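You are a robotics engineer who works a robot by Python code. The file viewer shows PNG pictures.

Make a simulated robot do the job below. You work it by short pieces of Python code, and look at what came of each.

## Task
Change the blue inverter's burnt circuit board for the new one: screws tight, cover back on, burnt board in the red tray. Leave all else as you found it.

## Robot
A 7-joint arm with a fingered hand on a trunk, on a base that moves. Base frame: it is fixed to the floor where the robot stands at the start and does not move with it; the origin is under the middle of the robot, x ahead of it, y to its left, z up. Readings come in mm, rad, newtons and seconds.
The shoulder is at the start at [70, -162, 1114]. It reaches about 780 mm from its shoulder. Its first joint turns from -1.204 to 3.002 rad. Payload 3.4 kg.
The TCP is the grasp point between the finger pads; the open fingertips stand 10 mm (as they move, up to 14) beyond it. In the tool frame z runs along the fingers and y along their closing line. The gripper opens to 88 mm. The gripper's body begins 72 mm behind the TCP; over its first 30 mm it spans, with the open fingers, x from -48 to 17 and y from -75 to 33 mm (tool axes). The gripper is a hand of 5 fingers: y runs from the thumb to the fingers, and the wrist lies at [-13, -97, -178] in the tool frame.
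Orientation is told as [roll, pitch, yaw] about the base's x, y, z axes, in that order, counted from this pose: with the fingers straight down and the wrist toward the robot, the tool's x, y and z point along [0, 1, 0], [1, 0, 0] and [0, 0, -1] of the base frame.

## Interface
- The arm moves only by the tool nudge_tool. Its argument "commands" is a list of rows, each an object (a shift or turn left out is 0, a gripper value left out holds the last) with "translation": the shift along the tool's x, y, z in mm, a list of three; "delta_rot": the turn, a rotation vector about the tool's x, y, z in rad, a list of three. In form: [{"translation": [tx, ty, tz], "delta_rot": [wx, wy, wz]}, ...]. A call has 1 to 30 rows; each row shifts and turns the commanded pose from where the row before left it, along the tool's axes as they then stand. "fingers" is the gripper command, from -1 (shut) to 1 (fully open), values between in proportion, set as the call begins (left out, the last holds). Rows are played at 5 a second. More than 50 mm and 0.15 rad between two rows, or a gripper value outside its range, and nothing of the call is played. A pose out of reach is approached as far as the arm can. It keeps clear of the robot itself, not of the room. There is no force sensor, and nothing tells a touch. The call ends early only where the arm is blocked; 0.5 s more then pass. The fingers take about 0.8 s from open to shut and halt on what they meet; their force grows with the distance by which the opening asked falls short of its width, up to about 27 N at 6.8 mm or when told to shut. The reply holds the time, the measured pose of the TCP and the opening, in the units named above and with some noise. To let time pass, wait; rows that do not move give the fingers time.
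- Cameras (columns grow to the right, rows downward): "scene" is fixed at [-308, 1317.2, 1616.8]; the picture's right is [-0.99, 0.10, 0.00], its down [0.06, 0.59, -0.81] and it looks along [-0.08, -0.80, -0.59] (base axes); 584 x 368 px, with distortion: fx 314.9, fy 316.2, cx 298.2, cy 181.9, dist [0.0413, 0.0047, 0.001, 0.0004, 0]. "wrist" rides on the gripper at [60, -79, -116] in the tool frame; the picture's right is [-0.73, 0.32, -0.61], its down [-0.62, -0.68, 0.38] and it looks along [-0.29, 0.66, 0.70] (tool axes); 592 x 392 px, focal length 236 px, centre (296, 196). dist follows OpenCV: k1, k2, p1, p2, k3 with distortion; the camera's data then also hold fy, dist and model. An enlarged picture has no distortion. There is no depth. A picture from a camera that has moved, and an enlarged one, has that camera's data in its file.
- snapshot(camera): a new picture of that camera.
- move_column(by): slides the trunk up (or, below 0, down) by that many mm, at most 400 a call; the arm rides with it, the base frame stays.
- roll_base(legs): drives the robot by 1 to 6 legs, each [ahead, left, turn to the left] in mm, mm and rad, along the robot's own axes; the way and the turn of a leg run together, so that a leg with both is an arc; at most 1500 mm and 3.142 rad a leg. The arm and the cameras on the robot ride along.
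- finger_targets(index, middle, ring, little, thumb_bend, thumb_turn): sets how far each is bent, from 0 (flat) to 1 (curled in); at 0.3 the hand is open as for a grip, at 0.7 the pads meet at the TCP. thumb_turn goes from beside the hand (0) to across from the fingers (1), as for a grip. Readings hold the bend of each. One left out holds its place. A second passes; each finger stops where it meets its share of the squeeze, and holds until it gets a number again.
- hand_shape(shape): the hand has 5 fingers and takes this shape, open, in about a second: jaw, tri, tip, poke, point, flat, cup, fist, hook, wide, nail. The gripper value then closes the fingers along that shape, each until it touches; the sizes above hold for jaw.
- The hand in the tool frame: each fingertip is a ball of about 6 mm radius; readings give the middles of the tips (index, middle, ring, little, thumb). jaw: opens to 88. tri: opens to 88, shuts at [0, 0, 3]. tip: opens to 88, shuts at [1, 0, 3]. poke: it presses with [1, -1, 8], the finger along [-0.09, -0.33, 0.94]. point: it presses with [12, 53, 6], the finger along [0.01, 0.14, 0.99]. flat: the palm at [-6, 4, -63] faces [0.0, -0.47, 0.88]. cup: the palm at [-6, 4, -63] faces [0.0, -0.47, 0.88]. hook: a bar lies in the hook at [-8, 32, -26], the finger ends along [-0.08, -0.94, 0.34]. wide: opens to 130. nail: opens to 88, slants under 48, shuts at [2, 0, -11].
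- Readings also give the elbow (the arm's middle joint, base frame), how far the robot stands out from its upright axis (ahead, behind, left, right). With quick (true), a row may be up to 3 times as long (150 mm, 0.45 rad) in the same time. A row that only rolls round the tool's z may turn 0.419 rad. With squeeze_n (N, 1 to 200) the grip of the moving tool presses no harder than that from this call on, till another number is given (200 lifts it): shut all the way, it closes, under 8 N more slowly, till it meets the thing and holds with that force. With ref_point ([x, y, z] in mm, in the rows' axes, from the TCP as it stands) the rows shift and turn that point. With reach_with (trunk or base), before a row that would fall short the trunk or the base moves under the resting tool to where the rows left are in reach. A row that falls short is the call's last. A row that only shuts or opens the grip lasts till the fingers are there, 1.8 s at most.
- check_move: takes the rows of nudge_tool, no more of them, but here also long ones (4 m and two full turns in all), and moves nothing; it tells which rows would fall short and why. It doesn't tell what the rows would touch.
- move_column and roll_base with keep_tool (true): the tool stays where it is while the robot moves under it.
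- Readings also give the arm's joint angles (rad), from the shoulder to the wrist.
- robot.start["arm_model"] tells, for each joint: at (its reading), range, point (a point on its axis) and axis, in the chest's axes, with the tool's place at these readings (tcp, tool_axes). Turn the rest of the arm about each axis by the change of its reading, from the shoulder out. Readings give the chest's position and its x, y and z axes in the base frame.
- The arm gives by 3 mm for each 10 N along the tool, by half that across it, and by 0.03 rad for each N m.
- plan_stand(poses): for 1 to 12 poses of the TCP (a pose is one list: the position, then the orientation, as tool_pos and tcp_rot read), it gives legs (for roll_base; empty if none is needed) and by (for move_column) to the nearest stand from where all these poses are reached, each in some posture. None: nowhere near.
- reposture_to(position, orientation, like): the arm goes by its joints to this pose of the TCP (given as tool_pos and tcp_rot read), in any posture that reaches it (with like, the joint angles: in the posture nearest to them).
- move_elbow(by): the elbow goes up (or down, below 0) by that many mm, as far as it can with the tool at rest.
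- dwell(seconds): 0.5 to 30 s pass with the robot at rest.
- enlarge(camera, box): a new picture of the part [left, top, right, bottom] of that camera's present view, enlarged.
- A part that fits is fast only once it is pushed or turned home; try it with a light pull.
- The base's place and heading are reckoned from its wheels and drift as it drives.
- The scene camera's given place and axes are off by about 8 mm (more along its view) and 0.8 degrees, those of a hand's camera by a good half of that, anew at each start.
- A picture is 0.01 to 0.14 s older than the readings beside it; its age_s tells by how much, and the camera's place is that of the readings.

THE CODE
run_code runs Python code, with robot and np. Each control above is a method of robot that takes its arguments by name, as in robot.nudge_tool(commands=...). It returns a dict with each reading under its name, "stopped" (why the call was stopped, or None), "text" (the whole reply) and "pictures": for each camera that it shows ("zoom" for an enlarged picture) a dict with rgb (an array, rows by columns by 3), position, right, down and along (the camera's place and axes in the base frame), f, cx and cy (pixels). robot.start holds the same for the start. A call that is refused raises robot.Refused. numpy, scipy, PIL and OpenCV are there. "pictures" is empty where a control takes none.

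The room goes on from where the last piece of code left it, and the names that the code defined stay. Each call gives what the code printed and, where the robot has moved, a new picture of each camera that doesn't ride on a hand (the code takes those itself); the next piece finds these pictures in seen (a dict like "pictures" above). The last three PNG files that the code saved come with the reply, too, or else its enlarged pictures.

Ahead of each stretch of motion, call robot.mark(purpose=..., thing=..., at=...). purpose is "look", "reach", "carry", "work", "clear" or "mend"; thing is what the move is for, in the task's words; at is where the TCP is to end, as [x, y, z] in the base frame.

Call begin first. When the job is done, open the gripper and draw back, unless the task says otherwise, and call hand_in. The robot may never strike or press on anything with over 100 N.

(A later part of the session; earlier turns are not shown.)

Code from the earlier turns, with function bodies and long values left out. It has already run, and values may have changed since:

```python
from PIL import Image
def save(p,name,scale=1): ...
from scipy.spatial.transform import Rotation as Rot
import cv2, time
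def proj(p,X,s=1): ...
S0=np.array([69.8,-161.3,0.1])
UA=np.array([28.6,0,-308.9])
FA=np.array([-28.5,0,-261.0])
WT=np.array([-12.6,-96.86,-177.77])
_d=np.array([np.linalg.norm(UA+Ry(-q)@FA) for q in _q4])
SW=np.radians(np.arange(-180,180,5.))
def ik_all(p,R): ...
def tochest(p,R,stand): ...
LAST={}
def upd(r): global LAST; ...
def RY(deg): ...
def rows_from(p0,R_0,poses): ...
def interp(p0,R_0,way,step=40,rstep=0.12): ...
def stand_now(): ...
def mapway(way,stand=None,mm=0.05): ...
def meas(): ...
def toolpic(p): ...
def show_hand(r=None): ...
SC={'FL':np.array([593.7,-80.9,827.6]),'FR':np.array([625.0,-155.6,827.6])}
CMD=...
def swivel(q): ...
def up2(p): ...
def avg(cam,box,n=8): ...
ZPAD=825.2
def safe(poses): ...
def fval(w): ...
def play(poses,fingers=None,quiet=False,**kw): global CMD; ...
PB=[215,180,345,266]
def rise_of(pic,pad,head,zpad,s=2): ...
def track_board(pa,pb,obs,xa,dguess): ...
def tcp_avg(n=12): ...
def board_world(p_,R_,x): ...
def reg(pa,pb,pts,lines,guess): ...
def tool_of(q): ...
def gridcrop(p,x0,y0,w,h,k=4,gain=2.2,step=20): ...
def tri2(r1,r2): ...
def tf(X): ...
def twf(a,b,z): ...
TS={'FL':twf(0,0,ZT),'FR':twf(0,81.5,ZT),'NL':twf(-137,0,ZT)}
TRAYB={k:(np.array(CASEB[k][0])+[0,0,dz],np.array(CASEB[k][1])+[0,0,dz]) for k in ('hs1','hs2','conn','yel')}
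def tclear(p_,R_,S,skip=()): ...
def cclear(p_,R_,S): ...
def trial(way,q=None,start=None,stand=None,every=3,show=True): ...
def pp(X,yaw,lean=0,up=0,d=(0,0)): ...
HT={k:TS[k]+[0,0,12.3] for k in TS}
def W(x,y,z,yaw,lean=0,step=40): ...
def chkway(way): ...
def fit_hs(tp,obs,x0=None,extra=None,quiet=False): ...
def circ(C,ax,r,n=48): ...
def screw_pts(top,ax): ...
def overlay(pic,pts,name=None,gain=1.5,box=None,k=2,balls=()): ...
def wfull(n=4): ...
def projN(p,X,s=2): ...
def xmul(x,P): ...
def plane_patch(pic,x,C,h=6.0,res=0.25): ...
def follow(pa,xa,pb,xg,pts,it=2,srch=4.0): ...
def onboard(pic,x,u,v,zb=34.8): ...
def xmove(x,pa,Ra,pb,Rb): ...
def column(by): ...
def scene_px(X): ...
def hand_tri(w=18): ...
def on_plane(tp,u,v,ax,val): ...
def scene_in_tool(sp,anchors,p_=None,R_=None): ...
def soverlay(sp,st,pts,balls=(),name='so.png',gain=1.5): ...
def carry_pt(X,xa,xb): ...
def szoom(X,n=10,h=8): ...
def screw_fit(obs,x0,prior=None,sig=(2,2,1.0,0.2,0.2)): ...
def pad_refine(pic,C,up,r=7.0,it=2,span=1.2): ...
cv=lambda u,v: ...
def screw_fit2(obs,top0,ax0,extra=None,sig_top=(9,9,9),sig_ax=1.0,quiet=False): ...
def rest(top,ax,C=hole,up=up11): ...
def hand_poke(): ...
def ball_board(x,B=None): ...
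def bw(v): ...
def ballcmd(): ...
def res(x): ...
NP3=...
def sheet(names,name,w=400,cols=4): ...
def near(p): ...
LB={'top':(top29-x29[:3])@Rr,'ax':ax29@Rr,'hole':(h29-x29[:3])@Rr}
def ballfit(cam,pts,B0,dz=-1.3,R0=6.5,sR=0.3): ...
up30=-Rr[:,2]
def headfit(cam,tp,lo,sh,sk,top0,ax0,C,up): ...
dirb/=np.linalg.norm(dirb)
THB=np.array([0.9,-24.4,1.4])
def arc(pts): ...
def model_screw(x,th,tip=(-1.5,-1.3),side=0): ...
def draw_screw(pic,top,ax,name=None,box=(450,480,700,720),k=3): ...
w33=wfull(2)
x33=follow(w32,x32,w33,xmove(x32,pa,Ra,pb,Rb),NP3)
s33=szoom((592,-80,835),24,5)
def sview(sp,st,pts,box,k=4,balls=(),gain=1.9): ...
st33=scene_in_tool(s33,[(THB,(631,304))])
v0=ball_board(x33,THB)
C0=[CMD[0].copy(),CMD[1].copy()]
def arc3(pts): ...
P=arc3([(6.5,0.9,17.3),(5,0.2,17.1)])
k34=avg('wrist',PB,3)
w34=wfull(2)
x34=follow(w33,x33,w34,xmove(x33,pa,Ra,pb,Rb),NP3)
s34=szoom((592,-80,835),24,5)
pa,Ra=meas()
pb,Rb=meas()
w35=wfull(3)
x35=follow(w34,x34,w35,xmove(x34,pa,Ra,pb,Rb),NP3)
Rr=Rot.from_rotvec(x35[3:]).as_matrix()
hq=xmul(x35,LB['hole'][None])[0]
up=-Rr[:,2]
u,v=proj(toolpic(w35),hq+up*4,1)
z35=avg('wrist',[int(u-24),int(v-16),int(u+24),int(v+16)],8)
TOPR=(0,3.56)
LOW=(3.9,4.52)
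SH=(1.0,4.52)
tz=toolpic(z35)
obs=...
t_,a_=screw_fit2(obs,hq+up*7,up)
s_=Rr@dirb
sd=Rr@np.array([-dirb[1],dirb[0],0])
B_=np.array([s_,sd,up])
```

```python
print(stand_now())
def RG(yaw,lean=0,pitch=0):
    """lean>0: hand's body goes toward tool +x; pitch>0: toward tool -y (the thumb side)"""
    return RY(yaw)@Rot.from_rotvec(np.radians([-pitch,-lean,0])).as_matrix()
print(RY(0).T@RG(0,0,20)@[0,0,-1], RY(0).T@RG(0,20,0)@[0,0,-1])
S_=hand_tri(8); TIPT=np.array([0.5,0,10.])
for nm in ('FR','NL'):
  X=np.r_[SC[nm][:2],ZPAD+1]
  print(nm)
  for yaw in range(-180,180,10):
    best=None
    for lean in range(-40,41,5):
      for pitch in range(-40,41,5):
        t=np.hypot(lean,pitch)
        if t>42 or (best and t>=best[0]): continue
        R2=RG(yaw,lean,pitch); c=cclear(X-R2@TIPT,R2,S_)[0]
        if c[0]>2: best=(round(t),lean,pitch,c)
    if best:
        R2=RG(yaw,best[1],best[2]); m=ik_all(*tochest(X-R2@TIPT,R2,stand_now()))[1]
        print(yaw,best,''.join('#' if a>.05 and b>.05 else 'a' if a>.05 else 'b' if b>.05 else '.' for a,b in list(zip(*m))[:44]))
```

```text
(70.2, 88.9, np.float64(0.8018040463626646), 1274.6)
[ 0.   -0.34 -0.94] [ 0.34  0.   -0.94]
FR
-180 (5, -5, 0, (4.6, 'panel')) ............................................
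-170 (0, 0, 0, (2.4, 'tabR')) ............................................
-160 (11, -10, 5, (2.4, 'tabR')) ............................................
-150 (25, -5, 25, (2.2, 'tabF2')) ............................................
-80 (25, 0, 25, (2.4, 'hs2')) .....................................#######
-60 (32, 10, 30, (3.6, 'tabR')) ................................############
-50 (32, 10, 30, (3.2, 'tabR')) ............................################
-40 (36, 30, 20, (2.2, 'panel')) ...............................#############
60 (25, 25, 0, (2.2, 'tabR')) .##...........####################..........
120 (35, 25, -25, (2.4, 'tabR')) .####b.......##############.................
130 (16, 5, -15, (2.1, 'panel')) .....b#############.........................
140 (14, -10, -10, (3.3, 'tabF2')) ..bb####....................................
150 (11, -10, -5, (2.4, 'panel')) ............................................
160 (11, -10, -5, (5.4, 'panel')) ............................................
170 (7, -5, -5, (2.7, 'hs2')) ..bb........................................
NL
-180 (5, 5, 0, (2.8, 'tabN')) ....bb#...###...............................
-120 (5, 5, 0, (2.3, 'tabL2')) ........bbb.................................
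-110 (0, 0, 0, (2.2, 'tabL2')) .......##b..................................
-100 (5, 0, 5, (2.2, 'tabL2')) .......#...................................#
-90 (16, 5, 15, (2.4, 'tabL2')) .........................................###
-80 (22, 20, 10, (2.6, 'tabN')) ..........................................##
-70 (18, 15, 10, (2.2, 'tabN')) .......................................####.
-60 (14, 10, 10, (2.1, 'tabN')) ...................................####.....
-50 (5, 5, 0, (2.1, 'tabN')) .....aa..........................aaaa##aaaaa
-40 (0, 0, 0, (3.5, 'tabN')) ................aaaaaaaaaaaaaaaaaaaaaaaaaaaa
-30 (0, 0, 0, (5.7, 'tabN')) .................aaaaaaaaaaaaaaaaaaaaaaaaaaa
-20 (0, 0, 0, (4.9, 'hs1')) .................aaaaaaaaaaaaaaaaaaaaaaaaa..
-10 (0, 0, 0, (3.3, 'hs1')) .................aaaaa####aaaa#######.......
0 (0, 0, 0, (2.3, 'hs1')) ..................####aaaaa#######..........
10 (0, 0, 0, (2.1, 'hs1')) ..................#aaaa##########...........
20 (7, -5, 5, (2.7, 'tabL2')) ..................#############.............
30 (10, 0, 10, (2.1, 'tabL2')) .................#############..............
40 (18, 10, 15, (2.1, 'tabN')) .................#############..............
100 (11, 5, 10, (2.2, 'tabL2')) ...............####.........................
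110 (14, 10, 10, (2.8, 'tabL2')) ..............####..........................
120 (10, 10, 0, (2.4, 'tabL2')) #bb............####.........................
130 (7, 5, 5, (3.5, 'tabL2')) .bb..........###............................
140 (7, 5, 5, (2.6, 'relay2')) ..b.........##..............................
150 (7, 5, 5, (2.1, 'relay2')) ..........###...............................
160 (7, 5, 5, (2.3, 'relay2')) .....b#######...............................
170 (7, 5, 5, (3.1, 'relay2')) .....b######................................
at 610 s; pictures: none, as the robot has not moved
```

```python
X=np.r_[SC['FR'][:2],ZPAD+1]; st0=stand_now()
def ms(m): return ''.join('#' if a>.05 and b>.05 else 'a' if a>.05 else 'b' if b>.05 else '.' for a,b in list(zip(*m)))
print(np.degrees(SW[[0,1,43,-1]]),len(SW),S0,WT,_d[0])
for yaw,lean,pitch in [(130,0,-15),(140,-10,-10),(150,-10,-5),(160,-5,-5),(170,-5,-5),(180,-5,0),(190,-3,0)]:
    R2=RG(yaw,lean,pitch); print(yaw,lean,pitch,cclear(X-R2@TIPT,R2,S_)[:4])
    for dx,dy,h in [(0,0,1275),(0,0,1200),(0,0,1130),(0,0,1060),(0,-80,1275),(0,-80,1150)]:
        stn=(st0[0]+dx,st0[1]+dy,st0[2],h); pc_,Rc_=tochest(X-R2@TIPT,R2,stn); q_,m=ik_all(pc_,Rc_)
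        print('   ',dx,dy,h,'d %.0f'%np.linalg.norm(pc_+Rc_@WT-S0),ms(m)[:50],'%.2f'%m.max())
```

```text
[-180. -175.   35.  175.] 72 [  69.8 -161.3    0.1] [ -12.6   -96.86 -177.77] 572.7669393423351
130 0 -15 [(2.0, 'tabF2'), (3.4, 'panel'), (5.6, 'tabR'), (10.9, 'panelo')]
    0 0 1275 d 534 ....b#############................................ 0.43
    0 0 1200 d 505 bbbbb########.##.................................. 0.46
    0 0 1130 d 486 bbbbbb########.................................... 0.41
    0 0 1060 d 477 bbbbbb######...................................... 0.30
    0 -80 1275 d 508 .......#############.............................. 0.52
    0 -80 1150 d 462 bbbbbb###########................................. 0.56
140 -10 -10 [(3.3, 'tabF2'), (3.8, 'panel'), (8.0, 'tabR'), (11.3, 'panelo')]
    0 0 1275 d 563 ..bb####.......................................... 0.11
    0 0 1200 d 534 ........#......................................... 0.08
    0 0 1130 d 515 bbbb####.......................................... 0.16
    0 0 1060 d 505 bbb............................................... 0.07
    0 -80 1275 d 542 .....#########.................................... 0.24
    0 -80 1150 d 496 bbbbb#######...................................... 0.27
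150 -10 -5 [(2.4, 'panel'), (5.4, 'tabF2'), (9.4, 'tabR'), (9.9, 'panelo')]
    0 0 1275 d 576 .................................................. -1.00
    0 0 1200 d 547 .................................................. -0.02
    0 0 1130 d 527 .................................................. 0.03
    0 0 1060 d 517 .................................................. -0.06
    0 -80 1275 d 556 ....####.......................................... 0.10
    0 -80 1150 d 510 .bbbb###.......................................... 0.12
160 -5 -5 [(1.6, 'panel'), (5.3, 'hs2'), (8.2, 'tabF2'), (8.7, 'panelo')]
    0 0 1275 d 569 .................................................. -0.01
    0 0 1200 d 539 .................................................. 0.02
    0 0 1130 d 520 bbb............................................... 0.08
    0 0 1060 d 510 .................................................. -0.01
    0 -80 1275 d 548 .....#####........................................ 0.15
    0 -80 1150 d 503 bbbb#####......................................... 0.18
170 -5 -5 [(2.7, 'hs2'), (4.2, 'panel'), (7.3, 'tabR'), (9.6, 'tabF2')]
    0 0 1275 d 563 ..bb.............................................. 0.06
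    0 0 1200 d 533 .................................................. 0.07
    0 0 1130 d 514 bbbbb............................................. 0.13
    0 0 1060 d 503 .................................................. 0.04
    0 -80 1275 d 545 .....#####........................................ 0.14
    0 -80 1150 d 498 bbb#####.......................................... 0.17
180 -5 0 [(4.6, 'panel'), (4.7, 'hs2'), (5.1, 'tabR'), (8.1, 'tabF2')]
    0 0 1275 d 573 .................................................. -1.00
    0 0 1200 d 543 .................................................. 0.02
    0 0 1130 d 523 .................................................. 0.04
    0 0 1060 d 512 .................................................. -0.03
    0 -80 1275 d 557 .................................................. 0.02
    0 -80 1150 d 510 .................................................. 0.08
190 -3 0 [(2.8, 'tabR'), (4.1, 'hs2'), (5.9, 'panel'), (6.6, 'tabF2')]
    0 0 1275 d 566 .................................................. 0.00
    0 0 1200 d 535 .................................................. 0.09
    0 0 1130 d 515 b#................................................ 0.11
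    0 0 1060 d 503 .................................................. 0.04
    0 -80 1275 d 551 .....b............................................ 0.05
    0 -80 1150 d 504 ..bbb............................................. 0.12
at 610 s; pictures: none, as the robot has not moved
```

```python
print(TRAYB); print(TS,HT)
XC=np.array([466.6,385.6,806.5])
for yaw in range(80,181,10):
    R2=RY(yaw); print(yaw,tclear(XC-R2@np.array([0.5,0.8,9]),R2,hand_tri(16))[:4])
```

```text
{'hs1': (array([-104. ,    2. ,  806.3]), array([-34. ,  22. , 842.3])), 'hs2': (array([-104. ,   55. ,  806.3]), array([-34. ,  76. , 842.3])), 'conn': (array([-31. ,  26. , 806.3]), array([ -9. ,  37. , 819.3])), 'yel': (array([-141. ,   68. ,  806.3]), array([-125. ,   88. ,  824.3])), 'board': ((-150, -12, 790), (12, 94, 806.5)), 'rimN': ((-173, -37, 800), (-166, 117, 822)), 'rimF': ((31, -37, 800), (38, 117, 822)), 'rimL': ((-173, -37, 800), (38, -29.5, 822)), 'rimR': ((-173, 109, 800), (38, 117, 822)), 'block': ((-135, -135, 800), (-88, -85, 895)), 'org': ((80, -30, 800), (140, 30, 1030)), 'grn': ((105, 65, 800), (140, 100, 1000))}
{'FL': array([602.23, 405.23, 806.5 ]), 'FR': array([613.92, 324.57, 806.5 ]), 'NL': array([466.65, 385.57, 806.5 ])} {'FL': array([602.23, 405.23, 818.8 ]), 'FR': array([613.92, 324.57, 818.8 ]), 'NL': array([466.65, 385.57, 818.8 ])}
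80 [(1.8, 'hs1'), (2.4, 'sNL'), (4.3, 'rimL'), (17.5, 'rimN')]
90 [(2.2, 'hs1'), (2.4, 'sNL'), (4.6, 'rimL'), (18.4, 'rimN')]
100 [(2.3, 'sNL'), (2.5, 'hs1'), (4.6, 'rimL'), (15.6, 'rimN')]
110 [(1.8, 'sNL'), (3.7, 'rimL'), (4.9, 'hs1'), (12.8, 'rimN')]
120 [(1.7, 'sNL'), (3.2, 'rimL'), (9.0, 'hs1'), (10.2, 'rimN')]
130 [(1.4, 'sNL'), (3.2, 'rimL'), (8.0, 'rimN'), (12.4, 'hs1')]
140 [(1.2, 'sNL'), (3.9, 'rimL'), (6.2, 'rimN'), (11.1, 'hs1')]
150 [(1.3, 'sNL'), (4.9, 'rimN'), (5.1, 'rimL'), (8.8, 'hs1')]
160 [(1.9, 'sNL'), (4.1, 'rimN'), (6.8, 'rimL'), (7.0, 'hs1')]
170 [(2.5, 'sNL'), (3.8, 'rimN'), (5.7, 'hs1'), (9.0, 'rimL')]
180 [(2.5, 'sNL'), (4.1, 'rimN'), (5.0, 'hs1'), (11.7, 'rimL')]
at 610 s; pictures: none, as the robot has not moved
```

```python
XF=np.r_[SC['FR'][:2],ZPAD+1.5]
rows=[]
for yaw in range(115,150,5):
  for lean in range(-14,9,2):
    for pitch in range(-20,-5,2):
        R2=RG(yaw,lean,pitch); p2=XF-R2@TIPT; c=cclear(p2,R2,hand_tri(7))
        if c[0][0]>1.5:
            m=ik_all(*tochest(p2,R2,stand_now()))[1]
            rows.append((round(np.hypot(lean+3,pitch-7),1),yaw,lean,pitch,c[:3],round(m.max(),2),int((m.max(0)>0.05).sum())))
rows.sort(key=lambda r:r[0])
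for r in [r for r in rows if r[5]>0.1][:25]: print(r)
```

```text
(np.float64(17.0), 145, -4, -10, [(2.2, 'panel'), (4.7, 'tabF2'), (6.6, 'sheet')], np.float64(0.19), 9)
(np.float64(17.3), 140, -6, -10, [(2.4, 'panel'), (3.4, 'tabF2'), (7.6, 'tabR')], np.float64(0.18), 9)
(np.float64(17.3), 145, -6, -10, [(3.3, 'panel'), (4.6, 'tabF2'), (8.3, 'tabR')], np.float64(0.17), 8)
(np.float64(17.7), 135, -8, -10, [(2.1, 'tabF2'), (2.2, 'panel'), (7.2, 'tabR')], np.float64(0.14), 8)
(np.float64(17.7), 140, -8, -10, [(3.2, 'panel'), (3.2, 'tabF2'), (7.8, 'tabR')], np.float64(0.14), 8)
(np.float64(17.7), 145, -8, -10, [(4.3, 'panel'), (4.4, 'tabF2'), (8.5, 'tabR')], np.float64(0.16), 7)
(np.float64(18.4), 140, -10, -10, [(3.1, 'tabF2'), (4.1, 'panel'), (8.1, 'tabR')], np.float64(0.11), 6)
(np.float64(18.4), 145, -10, -10, [(4.2, 'tabF2'), (5.0, 'panel'), (8.8, 'tabR')], np.float64(0.13), 7)
(np.float64(19.0), 135, -4, -12, [(2.5, 'tabF2'), (2.6, 'panel'), (6.8, 'tabR')], np.float64(0.27), 11)
(np.float64(19.0), 135, -2, -12, [(1.9, 'panel'), (2.7, 'tabF2'), (6.5, 'tabR')], np.float64(0.3), 12)
(np.float64(19.0), 140, -4, -12, [(3.3, 'panel'), (3.7, 'tabF2'), (7.4, 'tabR')], np.float64(0.26), 11)
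(np.float64(19.0), 140, -2, -12, [(2.4, 'panel'), (3.8, 'tabF2'), (7.1, 'tabR')], np.float64(0.29), 12)
(np.float64(19.0), 145, -4, -12, [(3.9, 'panel'), (4.8, 'tabF2'), (7.1, 'hs2')], np.float64(0.26), 11)
(np.float64(19.0), 145, -2, -12, [(2.9, 'panel'), (4.9, 'sheet'), (5.0, 'tabF2')], np.float64(0.28), 11)
(np.float64(19.2), 135, -6, -12, [(2.3, 'tabF2'), (3.3, 'panel'), (7.0, 'tabR')], np.float64(0.25), 11)
(np.float64(19.2), 140, -6, -12, [(3.5, 'tabF2'), (4.1, 'panel'), (7.7, 'tabR')], np.float64(0.24), 10)
(np.float64(19.2), 145, -6, -12, [(4.7, 'tabF2'), (4.8, 'panel'), (8.2, 'hs2')], np.float64(0.24), 9)
(np.float64(19.2), 145, 0, -12, [(1.8, 'panel'), (4.9, 'sheet'), (5.0, 'hs2')], np.float64(0.3), 11)
(np.float64(19.6), 135, -8, -12, [(2.2, 'tabF2'), (4.0, 'panel'), (7.3, 'tabR')], np.float64(0.22), 10)
(np.float64(19.6), 140, -8, -12, [(3.3, 'tabF2'), (4.6, 'panel'), (7.9, 'tabR')], np.float64(0.22), 9)
(np.float64(19.6), 145, -8, -12, [(4.5, 'tabF2'), (5.3, 'panel'), (8.6, 'tabR')], np.float64(0.22), 9)
(np.float64(20.2), 135, -10, -12, [(2.0, 'tabF2'), (4.3, 'panel'), (7.5, 'tabR')], np.float64(0.18), 9)
(np.float64(20.2), 140, -10, -12, [(3.2, 'tabF2'), (5.1, 'panel'), (8.2, 'tabR')], np.float64(0.19), 9)
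(np.float64(20.2), 145, -10, -12, [(4.3, 'tabF2'), (5.9, 'panel'), (8.8, 'tabR')], np.float64(0.21), 9)
(np.float64(21.0), 130, -2, -14, [(1.6, 'tabF2'), (3.4, 'panel'), (6.0, 'tabR')], np.float64(0.37), 15)
at 610 s; pictures: none, as the robot has not moved
```

```python
print(UA,FA)
RF=RG(140,-5,-11.5); pF_=XF-RF@TIPT; print(pF_,cclear(pF_,RF,hand_tri(7))[:8])
RC=RY(118); pC=XC-RC@np.array([0.5,0.8,9])
way1=[(np.array([600,-50,950.]),RY(60)),(np.array([560,120,960.]),RY(92)),(np.array([480,340,935.]),RY(114)),(pC+[0,0,70],RC),(pC,RC)]
P,Q=trial(way1)
way2=[(pC+[0,0,90],RC),(np.array([520,200,950.]),RY(125)),(np.array([600,-60,965.]),RG(135,-3,-8)),(pF_+[0,0,110],RF),(pF_,RF)]
P2,Q2=trial(way2,q=Q[-1],start=(pC,RC))
```

```text
[  28.6    0.  -308.9] [ -28.5    0.  -261. ]
[ 623.09 -152.89  836.42] [(3.3, 'panel'), (3.5, 'tabF2'), (7.5, 'tabR'), (9.1, 'sheet'), (10.2, 'hs2'), (10.8, 'panelo'), (14.0, 'conn'), (22.3, 'tabF')]
     0 [ 0.51  1.85 -1.57  1.79  0.73  0.19  0.73] sw -147 m 0.72 dq 0.22 e 0.0
     3 [ 0.    1.9  -0.99  1.91  0.39  0.22  0.97] sw -146 m 0.60 dq 0.24 e 0.0
     6 [-0.63  2.   -0.28  1.96  0.21  0.21  1.11] sw -144 m 0.52 dq 0.21 e 0.0
     9 [-1.08  2.21  0.24  1.95  0.25  0.1   1.15] sw -141 m 0.07 dq 0.79 e 0.0
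    12 [-1.13  2.55  0.33  1.88  0.63  0.17  0.93] sw -146 m 0.02 dq 0.14 e 36.6
    15 [-1.13  2.55  0.33  1.9   0.6   0.17  0.89] sw -146 m 0.02 dq 0.20 e 133.7
n 17 minmargin 0.02 maxdq 0.79 maxE 163.4 min|q6| 0.10 end [-1.13  2.55  0.29  1.92  0.79  0.19  0.68] sw -148
     0 [-1.13  2.55  0.32  1.91  0.67  0.18  0.82] sw -147 m 0.02 dq 0.22 e 137.9
     3 [-1.13  2.55  0.33  1.86  0.45  0.22  1.02] sw -147 m 0.02 dq 0.22 e 61.0
     6 [-1.11  2.51  0.05  1.82  0.73  0.46  0.55] sw -161 m 0.04 dq 0.11 e 0.0
     9 [-0.96  2.4  -0.26  1.8   0.54  0.66  0.48] sw -170 m 0.16 dq 0.09 e 0.0
    12 [-0.89  2.31 -0.52  1.64  0.39  0.86  0.38] sw -179 m 0.26 dq 0.08 e 0.0
    15 [-0.92  2.17 -0.65  1.36  0.27  1.05  0.26] sw  175 m 0.23 dq 0.11 e 0.0
    18 [-1.13  1.89 -0.28  1.05 -0.1   1.12  0.37] sw -172 m 0.02 dq 0.60 e 0.3
n 21 minmargin 0.02 maxdq 0.60 maxE 137.9 min|q6| 0.17 end [-1.13  1.7   0.19  1.03 -0.68  1.03  0.76] sw -142
at 610 s; pictures: none, as the robot has not moved
```

```python
mapway([(w[0],w[1]) for w in way1+way2])
print(swivel(LAST['joint angles']))
E0=np.array([-3,1.5,6.])
r=robot.check_move(commands=rows_from(*CMD,[(w[0]+E0,w[1]) for w in way1+way2])); print(r['text'][:600])
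```

```text
[600. -50. 950.] [ 0.  0. 60.] #######bb#################..................
[560. 120. 960.] [ 0.  0. 92.] b######bb################...................
[480. 340. 935.] [  0.   0. 114.] ..........#################.................
[467. 385. 886.] [  0.   0. 118.] .........b####################..............
[467. 385. 816.] [  0.   0. 118.] .........bb######################...........
[467. 385. 906.] [  0.   0. 118.] .........b###################...............
[520. 200. 950.] [  0.   0. 125.] ...###bbb...############....................
[600. -60. 965.] [  3.   8. 135.] bbbbbb#########.............................
[ 623. -153.  946.] [  5.  11. 141.] bbbbb######.................................
[ 623. -153.  836.] [  5.  11. 141.] ...bb########...............................
-145.152573590224
every row is in reach
fingertips at the last pose, as now bent (base frame): [[607.0, -138.0, 828.0], [627.0, -140.0, 873.0], [637.0, -131.0, 880.0], [644.0, -123.0, 885.0], [643.0, -167.0, 837.0]]
at 610 s; pictures: scene
```

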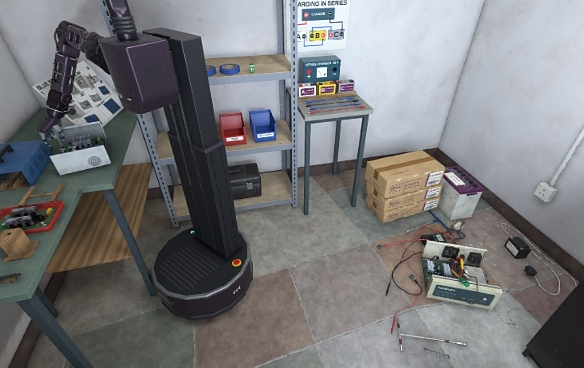

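```python
p_,R_=meas(); print(cclear(p_,R_,hand_tri(88))[:3])
robot.mark(purpose='reach',thing='screw',at=[467.0,385.0,816.0])
upd(robot.hand_shape(shape='tri'))
ET=np.array([-2.5,0,4.])
way=[(CMD[0]+[0,5,45],RY(52),25),(np.array([590,10,962.]),RY(72)),(np.array([555,140,962.]),RY(92)),(np.array([490,320,930.]),RY(110)),(pC+ET+[2,-8,75],RY(117),30),(pC+ET+[0,0,45],RC,15)]
P=interp(*CMD,way); print(len(P)); safe(P)
play(P,fingers=fval(16),squeeze_n=7); show_hand()
w36=wfull(4); k36=avg('wrist',PB,6); save(k36,'a.png',2); save(w36,'b.png',2)
```

```text
[(10.1, 'cover'), (16.5, 'hs1'), (40.4, 'conn')]
20
t 616.2 pos [461.6, 384.0, 859.4] err [-3.32 -1.13 -5.1 ] [ 0.71 -0.59  0.71] w 16.5 q [0.593, 0.559, -0.833, 1.47, -1.923, 1.049, 2.353] h 1278.7
 bend [0.63, 0.63, 0.95, 0.96, 0.63, 1.0] tips [[7.0, 14.2, 3.6], [-7.1, 13.9, 2.6], [-21.2, -6.7, -46.8], [-30.2, -6.6, -51.8], [0.4, -14.1, 1.8]] w 16.5
at 616 s; pictures: scene, a.png, b.png
```

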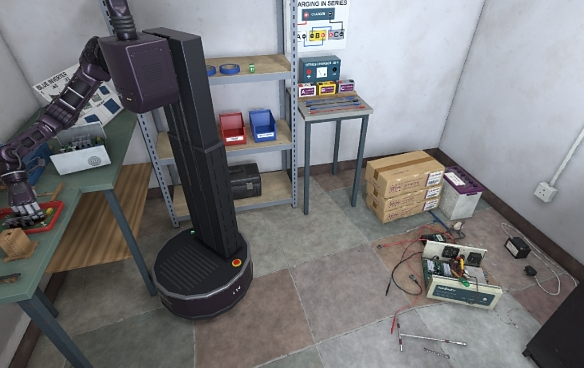

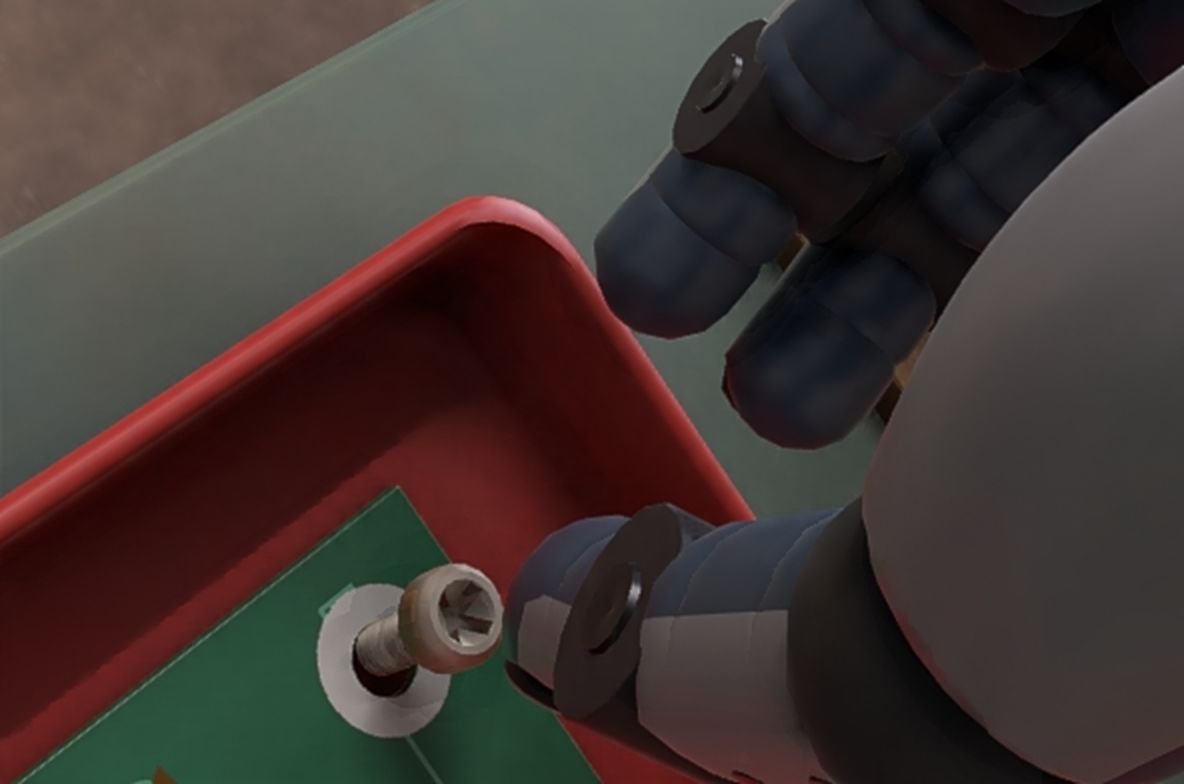

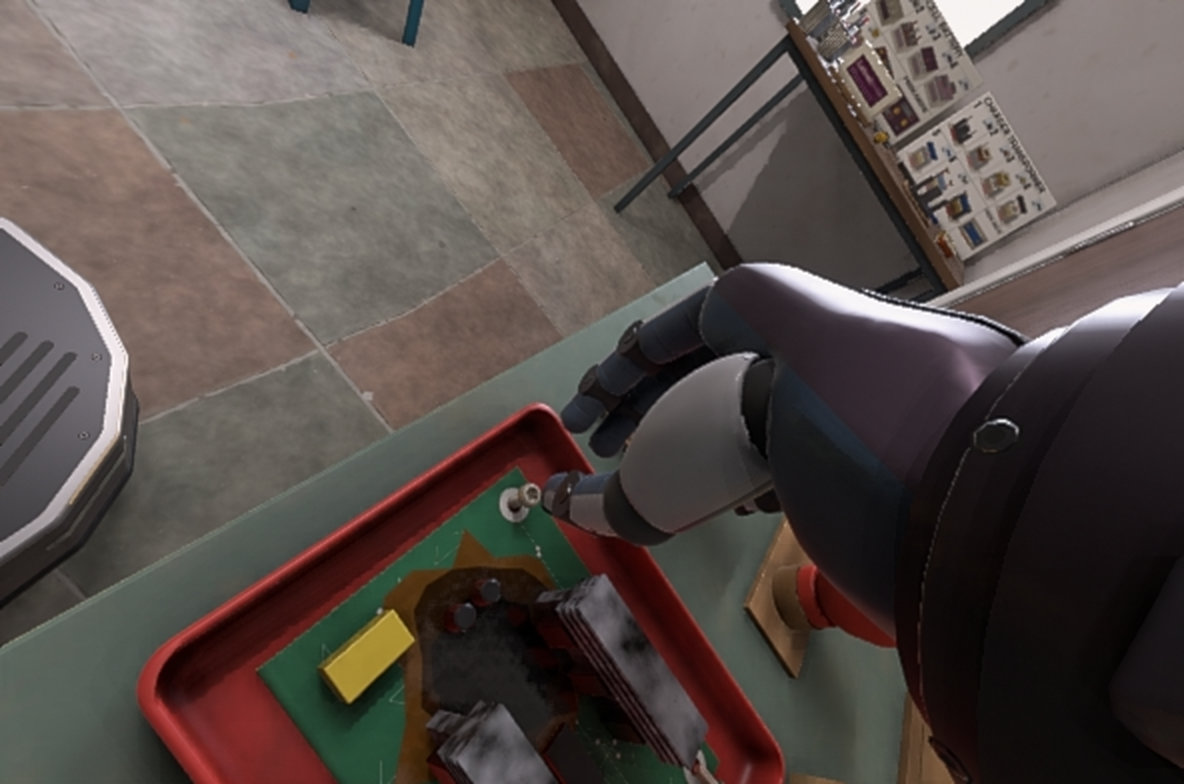

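```python
z36=avg('wrist',[238,226,286,266],10); z36b=avg('wrist',[120,270,390,392],6)
def grid(pic,name,gain=1.8,step=100):
    im=np.ascontiguousarray(np.clip(up2(pic)*gain,0,255).astype(np.uint8))
    for x in range(0,im.shape[1],step): cv2.line(im,(x,0),(x,10),(255,255,255),1); cv2.putText(im,str(x),(x+2,22),0,0.4,(255,255,255),1)
    for y in range(0,im.shape[0],step): cv2.line(im,(0,y),(10,y),(255,255,255),1); cv2.putText(im,str(y),(12,y+4),0,0.4,(255,255,255),1)
    Image.fromarray(im).save(name)
grid(z36,'a.png'); grid(z36b,'b.png',2.2)
```

```text
at 616 s; pictures: a.png, b.png
```

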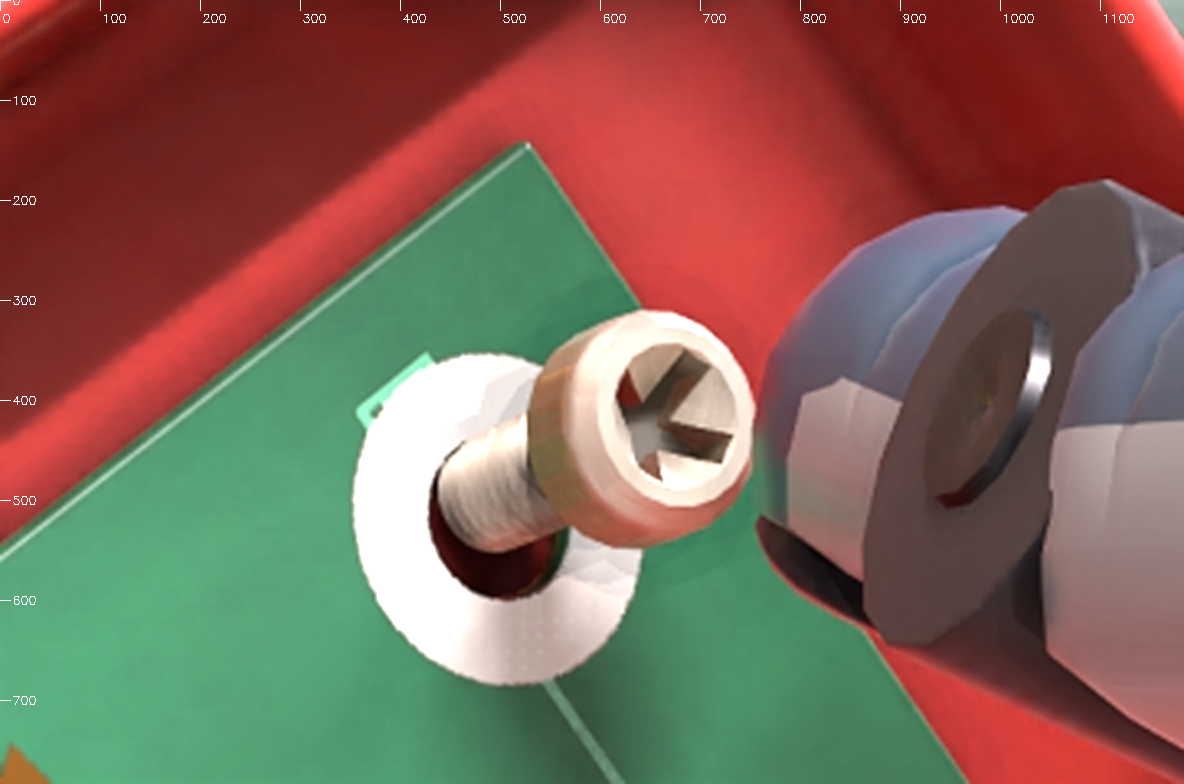

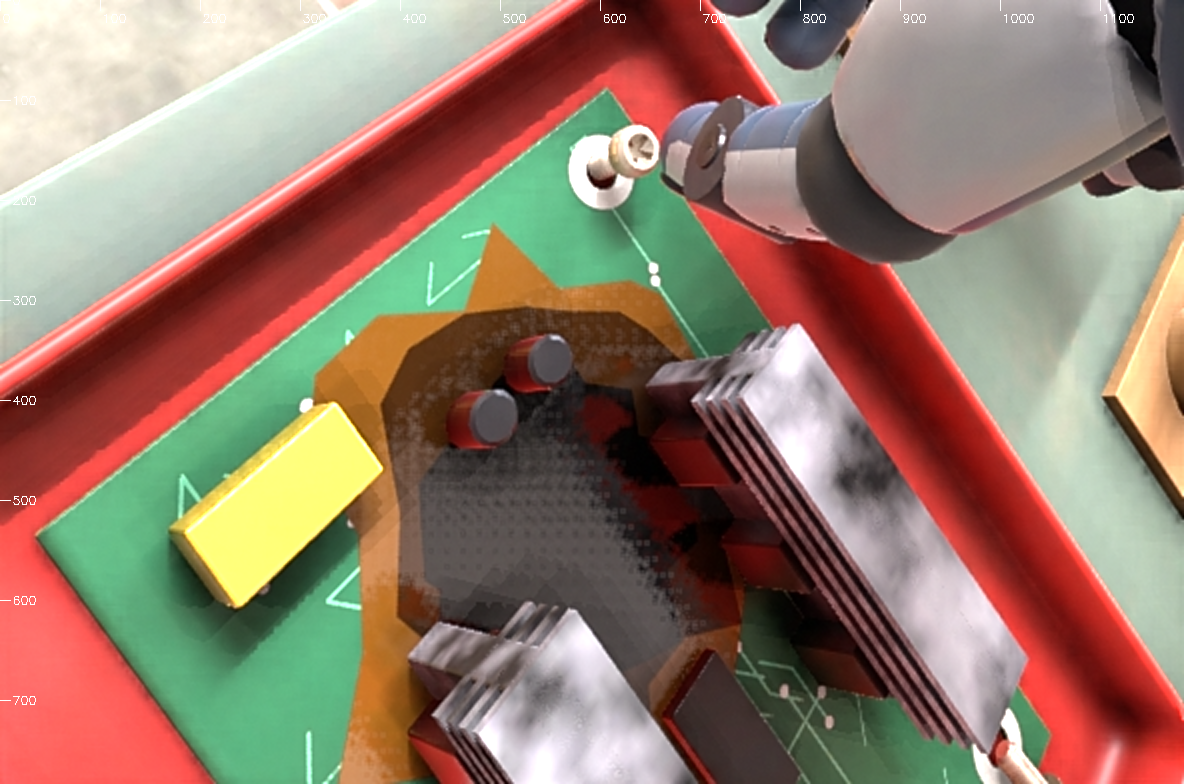

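```python
tb_=toolpic(z36b); ta_=toolpic(z36)
x36=fit_hs(tb_,{'pNL':(601,172),'cNL':(607,88),'cNR':(36,535),'1NL':(799,324),'1NR':(741,395),'1FL':(1027,659),'1FR':(986,754),'2NL':(573,608),'2NR':(474,729),'cFL':(1051,733)},x0=np.array([-60,-50,20,0,0,0.3]),extra=None)
Rr=Rot.from_rotvec(x36[3:]).as_matrix(); up=-Rr[:,2]; hq=xmul(x36,np.array([[68.5,40.75,34.8]]))[0]; print(hq,up)
hq=pad_refine(z36,hq,up)
p_,R_=meas(); print('world',p_+R_@hq, R_@up)
obs=[(ta_,TOPR,p,1.5) for p in [(672,324),(725,350),(752,415),(738,478),(690,505),(635,485),(602,420),(618,350)]]+[(ta_,LOW,p,1.5) for p in [(529,420),(540,375),(560,515),(620,547)]]+[(ta_,'shank',p,1.5) for p in [(470,437),(525,418),(505,552),(560,530)]]
tC,aC=screw_fit2(obs,hq+up*14.5,up,lambda t,a:[((t-hq)@up-14.3)/0.3])
print('top-hole',tC-hq,'tilt',np.degrees(np.arccos(aC@up)))
tk=toolpic(k36); FT=np.array(LAST['fingertips'])
oi=ballfit(tk,[(596,255),(603,295),(630,325),(670,338),(710,325)],FT[0],R0=5.7)
om=ballfit(tk,[(730,390),(750,428),(800,449),(850,430),(733,360)],FT[1],R0=5.9)
ot=ballfit(ta_,[(756,420),(772,350),(815,280),(870,235),(940,212),(1000,207),(757,490)],FT[4],R0=7.1)
for b,o in zip(FT[[0,1,4]],(oi,om,ot)): print(b+[o[0],o[1],-1.3],o[2])
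```

```text
board in tool [-54.07 -63.26  19.35] [ 0.2   0.76 20.45] res [-0.5 -0.2  0.3 -1.5 -0.1 -1.7 -2.  -0.1 -1.8  2.2 -0.7 -0.9  0.1 -0.   0.4 -0.5  2.3  1.7  1.4  0.8]
[-3.66 -1.18 53.54] [-0.01  0.   -1.  ]
pad [-4.1  -0.92 53.55] n 48 dr 0.00 rms 0.13
world [466.19 385.83 805.92] [ 0. -0.  1.]
top [-3.57 -0.15 38.81] axis [-0.01  0.   -1.  ] tip [-3.36 -0.18 54.59] res [-2.4 -2.  -0.2 -1.6 -1.  -0.2  0.8 -0.8 -0.7 -1.  -2.2 -0.4  1.  -2.3 -0.3 -0.1  0.1  0.1 -0.   0.  -0.   1.4]
top-hole [  0.53   0.77 -14.74] tilt 0.051094622994558754
off [1.32 0.42 5.76] res [ 0.3 -0.1 -0.8  1.2 -0.5  0.2]
off [ 1.56 -0.64  5.58] res [ 1.4  0.1 -0.9  0.4 -1.2 -1.1]
off [ 0.91 -0.8   7.24] res [-1.2 -0.4  0.5  1.  -0.9  0.2  1.   0.5]
[ 8.32 14.62  2.3 ] 5.762807463368221
[-5.54 13.26  1.3 ] 5.578619174431844
[  1.31 -14.9    0.5 ] 7.236666119516947
at 616 s; pictures: none, as the robot has not moved
```

```python
BC={'top':(tC-x36[:3])@Rr,'hole':(hq-x36[:3])@Rr}
CAGE=np.array([1.3,2.0,0.])
p_,R_=meas(); Xs=p_+R_@(hq+up*8)+R_@((tC-hq)*[1,1,0]); print(Xs)
d=Xs-(p_+R_@CAGE); d[2]=-18; print(d)
play([(CMD[0]+d*[1,1,0.5],CMD[1]),(CMD[0]+d,CMD[1])])
pa,Ra=p_,R_; pb,Rb=meas()
w37=wfull(4); k37=avg('wrist',PB,6)
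x37=xmove(x36,pa,Ra,pb,Rb); hq=xmul(x37,BC['hole'][None])[0]; print(hq); hq2=pad_refine(k37,hq,up); x37[:3]+=hq2-hq
print('top',xmul(x37,BC['top'][None])[0])
overlay(k37,list(circ(hq2,up,7))+list(circ(xmul(x37,BC['top'][None])[0],up,3.56)),'a.png',2.0,None,1)
```

```text
[465.36 386.21 813.91]
[  5.86   1.08 -18.  ]
t 617.0 pos [468.3, 384.4, 842.2] err [-2.48 -1.81 -4.3 ] [ 0.48 -0.52  0.83] w 16.5 q [0.59, 0.536, -0.833, 1.388, -1.901, 1.023, 2.279] h 1278.7
[ 1.6   2.16 36.27]
pad [ 1.41  1.91 36.28] n 41 dr 0.00 rms 0.06
top [ 1.98  2.64 21.54]
at 617 s; pictures: scene, a.png
```

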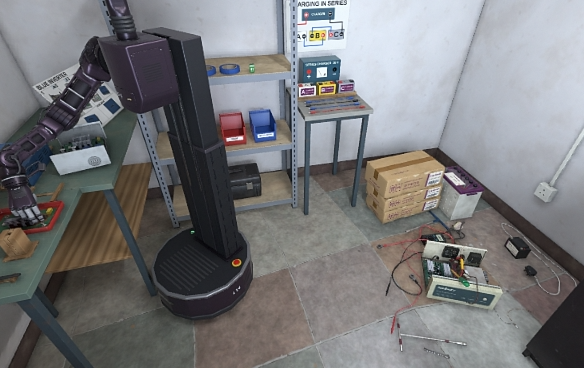

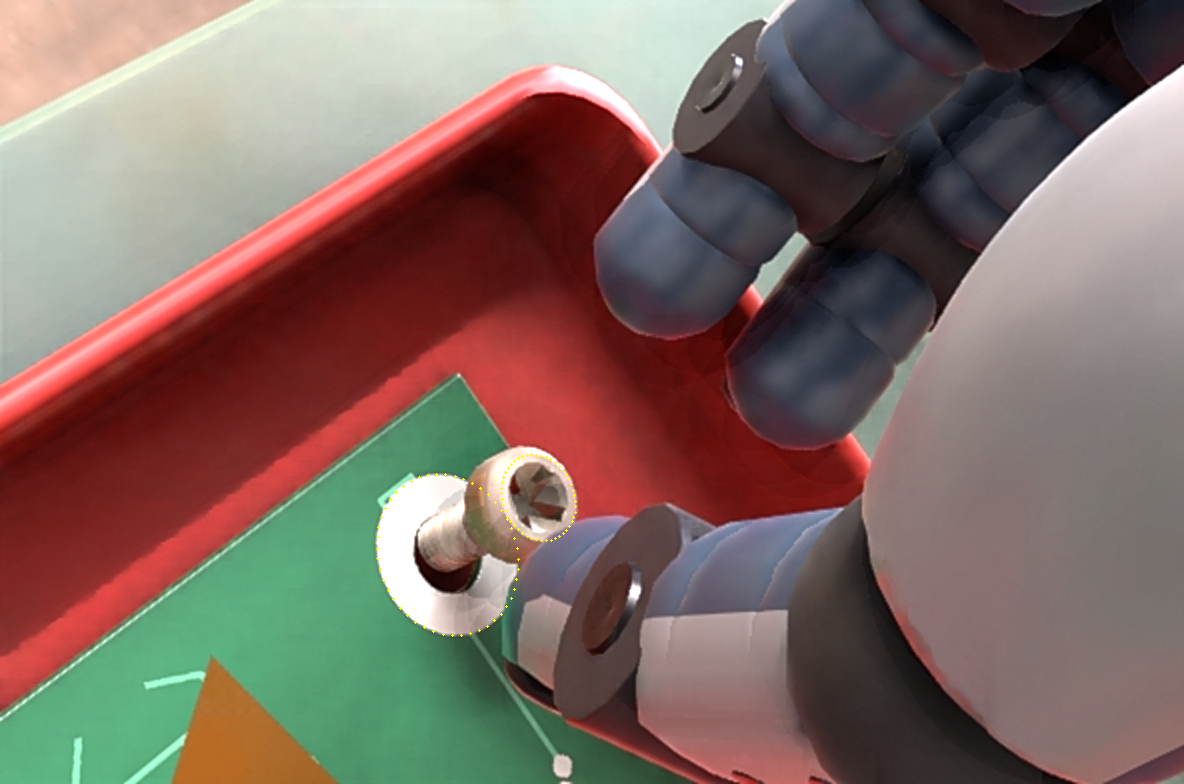

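```python
pa,Ra=meas(); column(-27.3); pb,Rb=meas(); show_hand()
w38=wfull(4); k38=avg('wrist',PB,6)
x38=xmove(x37,pa,Ra,pb,Rb); hq=xmul(x38,BC['hole'][None])[0]; print(hq); hq2=pad_refine(k38,hq,up); x38[:3]+=hq2-hq
print('top',xmul(x38,BC['top'][None])[0])
overlay(k38,list(circ(hq2,up,7))+list(circ(xmul(x38,BC['top'][None])[0],up,3.56)),'a.png',2.0,None,1)
s38=szoom((467,385,815),16,6); Image.fromarray(np.clip(up2(s38)*1.5,0,255).astype(np.uint8)).save('b.png')
```

```text
col t 618.0 [468.7 383.9 815.3] err [-2.08 -2.31 -3.9 ] [0.593, 0.539, -0.84, 1.391, -1.899, 1.019, 2.285] 1251.6 None
 bend [0.63, 0.63, 0.95, 0.96, 0.63, 1.0] tips [[7.0, 14.2, 3.6], [-7.2, 13.2, 2.8], [-21.2, -6.7, -46.8], [-30.2, -6.6, -51.8], [0.4, -14.1, 1.8]] w 16.5
[1.22 2.63 9.37]
pad [-0.32  5.07  9.4 ] n 16 dr 0.00 rms 0.04
top [ 0.23  5.78 -5.34]
at 618 s; pictures: scene, a.png, b.png
```

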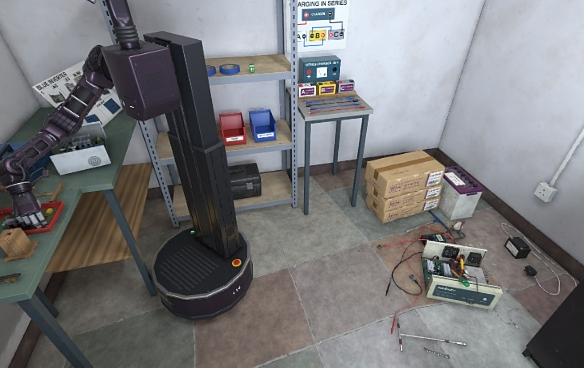

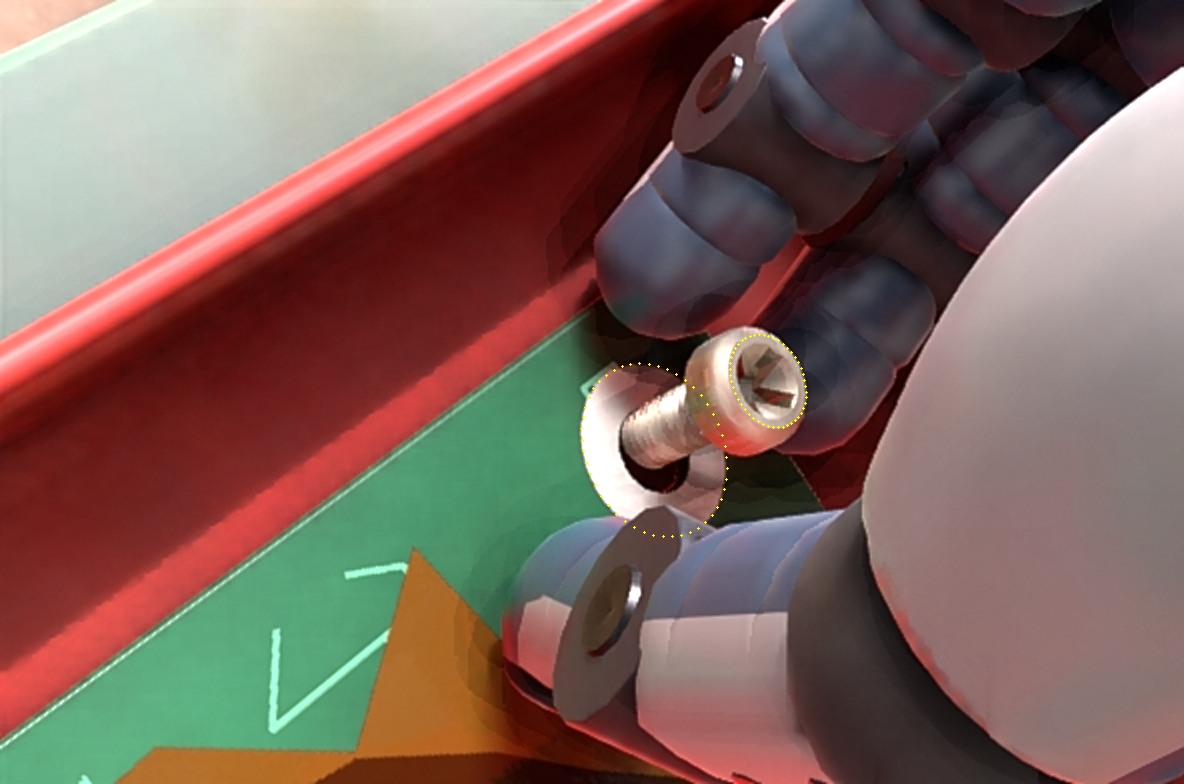

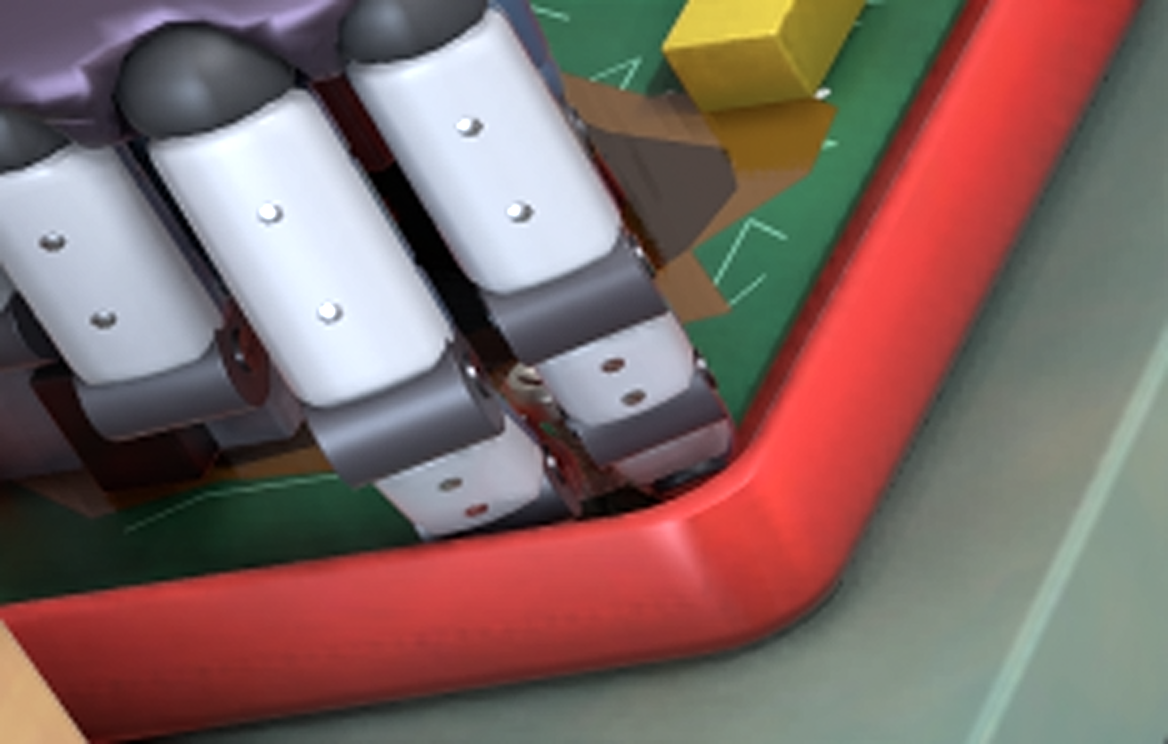

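```python
BP2=np.array([onboard(z36b,x36,u,v) for u,v in [(492,226),(432,298),(475,234),(349,336),(306,405),(185,482),(333,600),(380,316),(316,378),(654,274),(40,535)]])
xg=xmove(x37,pa,Ra,pb,Rb)
x37b=follow(w36,x36,w37,x37,BP2); x38b=follow(w37,x37b,w38,xg,BP2,srch=5)
for x in (x37b,x38b): print(xmul(x,BC['hole'][None])[0],xmul(x,BC['top'][None])[0])
save(w38,'a.png',2)
```

```text
follow: n 11 rms 0.31 x [-48.65 -60.45   2.32] [ 0.01  0.62 20.54]
follow: n 9 rms 0.75 x [-49.59 -57.9  -24.67] [-0.02  0.76 21.23]
[ 1.11  2.07 36.49] [ 1.69  2.8  21.75]
[-0.5   5.24  9.33] [ 0.03  5.97 -5.41]
at 618 s; pictures: a.png
```

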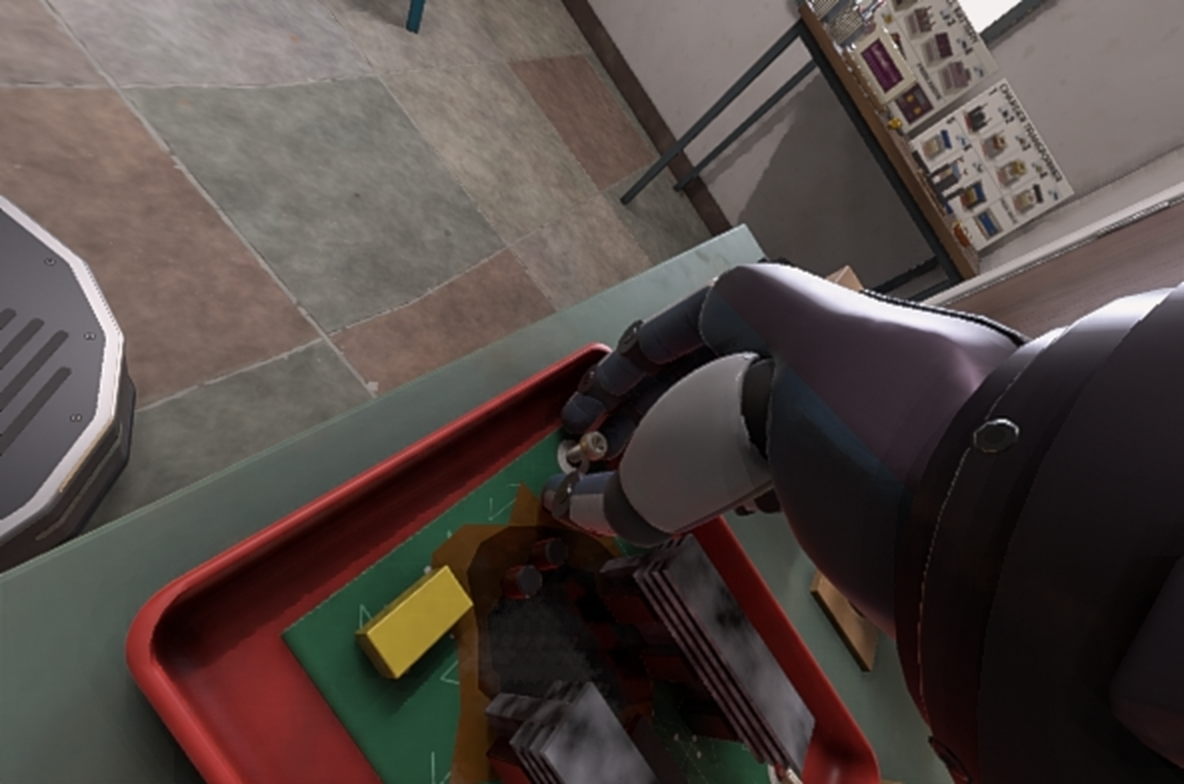

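```python
pa,Ra=meas()
d=Ra@np.array([-1.2,2.2,0]); d[2]=0
play([(CMD[0]+d,CMD[1])],fingers=fval(12.8),squeeze_n=7); pb,Rb=meas(); show_hand()
w39=wfull(3); k39=avg('wrist',PB,6)
x39=xmove(x38b,pa,Ra,pb,Rb); hq=xmul(x39,BC['hole'][None])[0]; print(hq); hq2=pad_refine(k39,hq,up); x39[:3]+=hq2-hq
print('top',xmul(x39,BC['top'][None])[0])
overlay(k39,list(circ(hq2,up,7))+list(circ(xmul(x39,BC['top'][None])[0],up,3.56)),'a.png',2.0,(450,200,950,700),2)
```

```text
t 618.9 pos [468.6, 387.3, 815.3] err [-2.17 -1.42 -3.9 ] [ 0.58 -0.6   0.77] w 11.0 q [0.599, 0.529, -0.84, 1.377, -1.899, 1.019, 2.281] h 1251.6
 bend [0.66, 0.66, 0.95, 0.96, 0.65, 1.0] tips [[7.2, 10.8, 2.1], [-7.0, 10.3, 2.8], [-21.0, -5.7, -47.5], [-29.5, -7.5, -51.1], [0.1, -10.1, 2.3]] w 11.0
[1.05 2.19 9.31]
pad [0.39 3.49 9.32] n 12 dr 0.00 rms 0.03
top [ 0.92  4.25 -5.42]
at 619 s; pictures: scene, a.png
```

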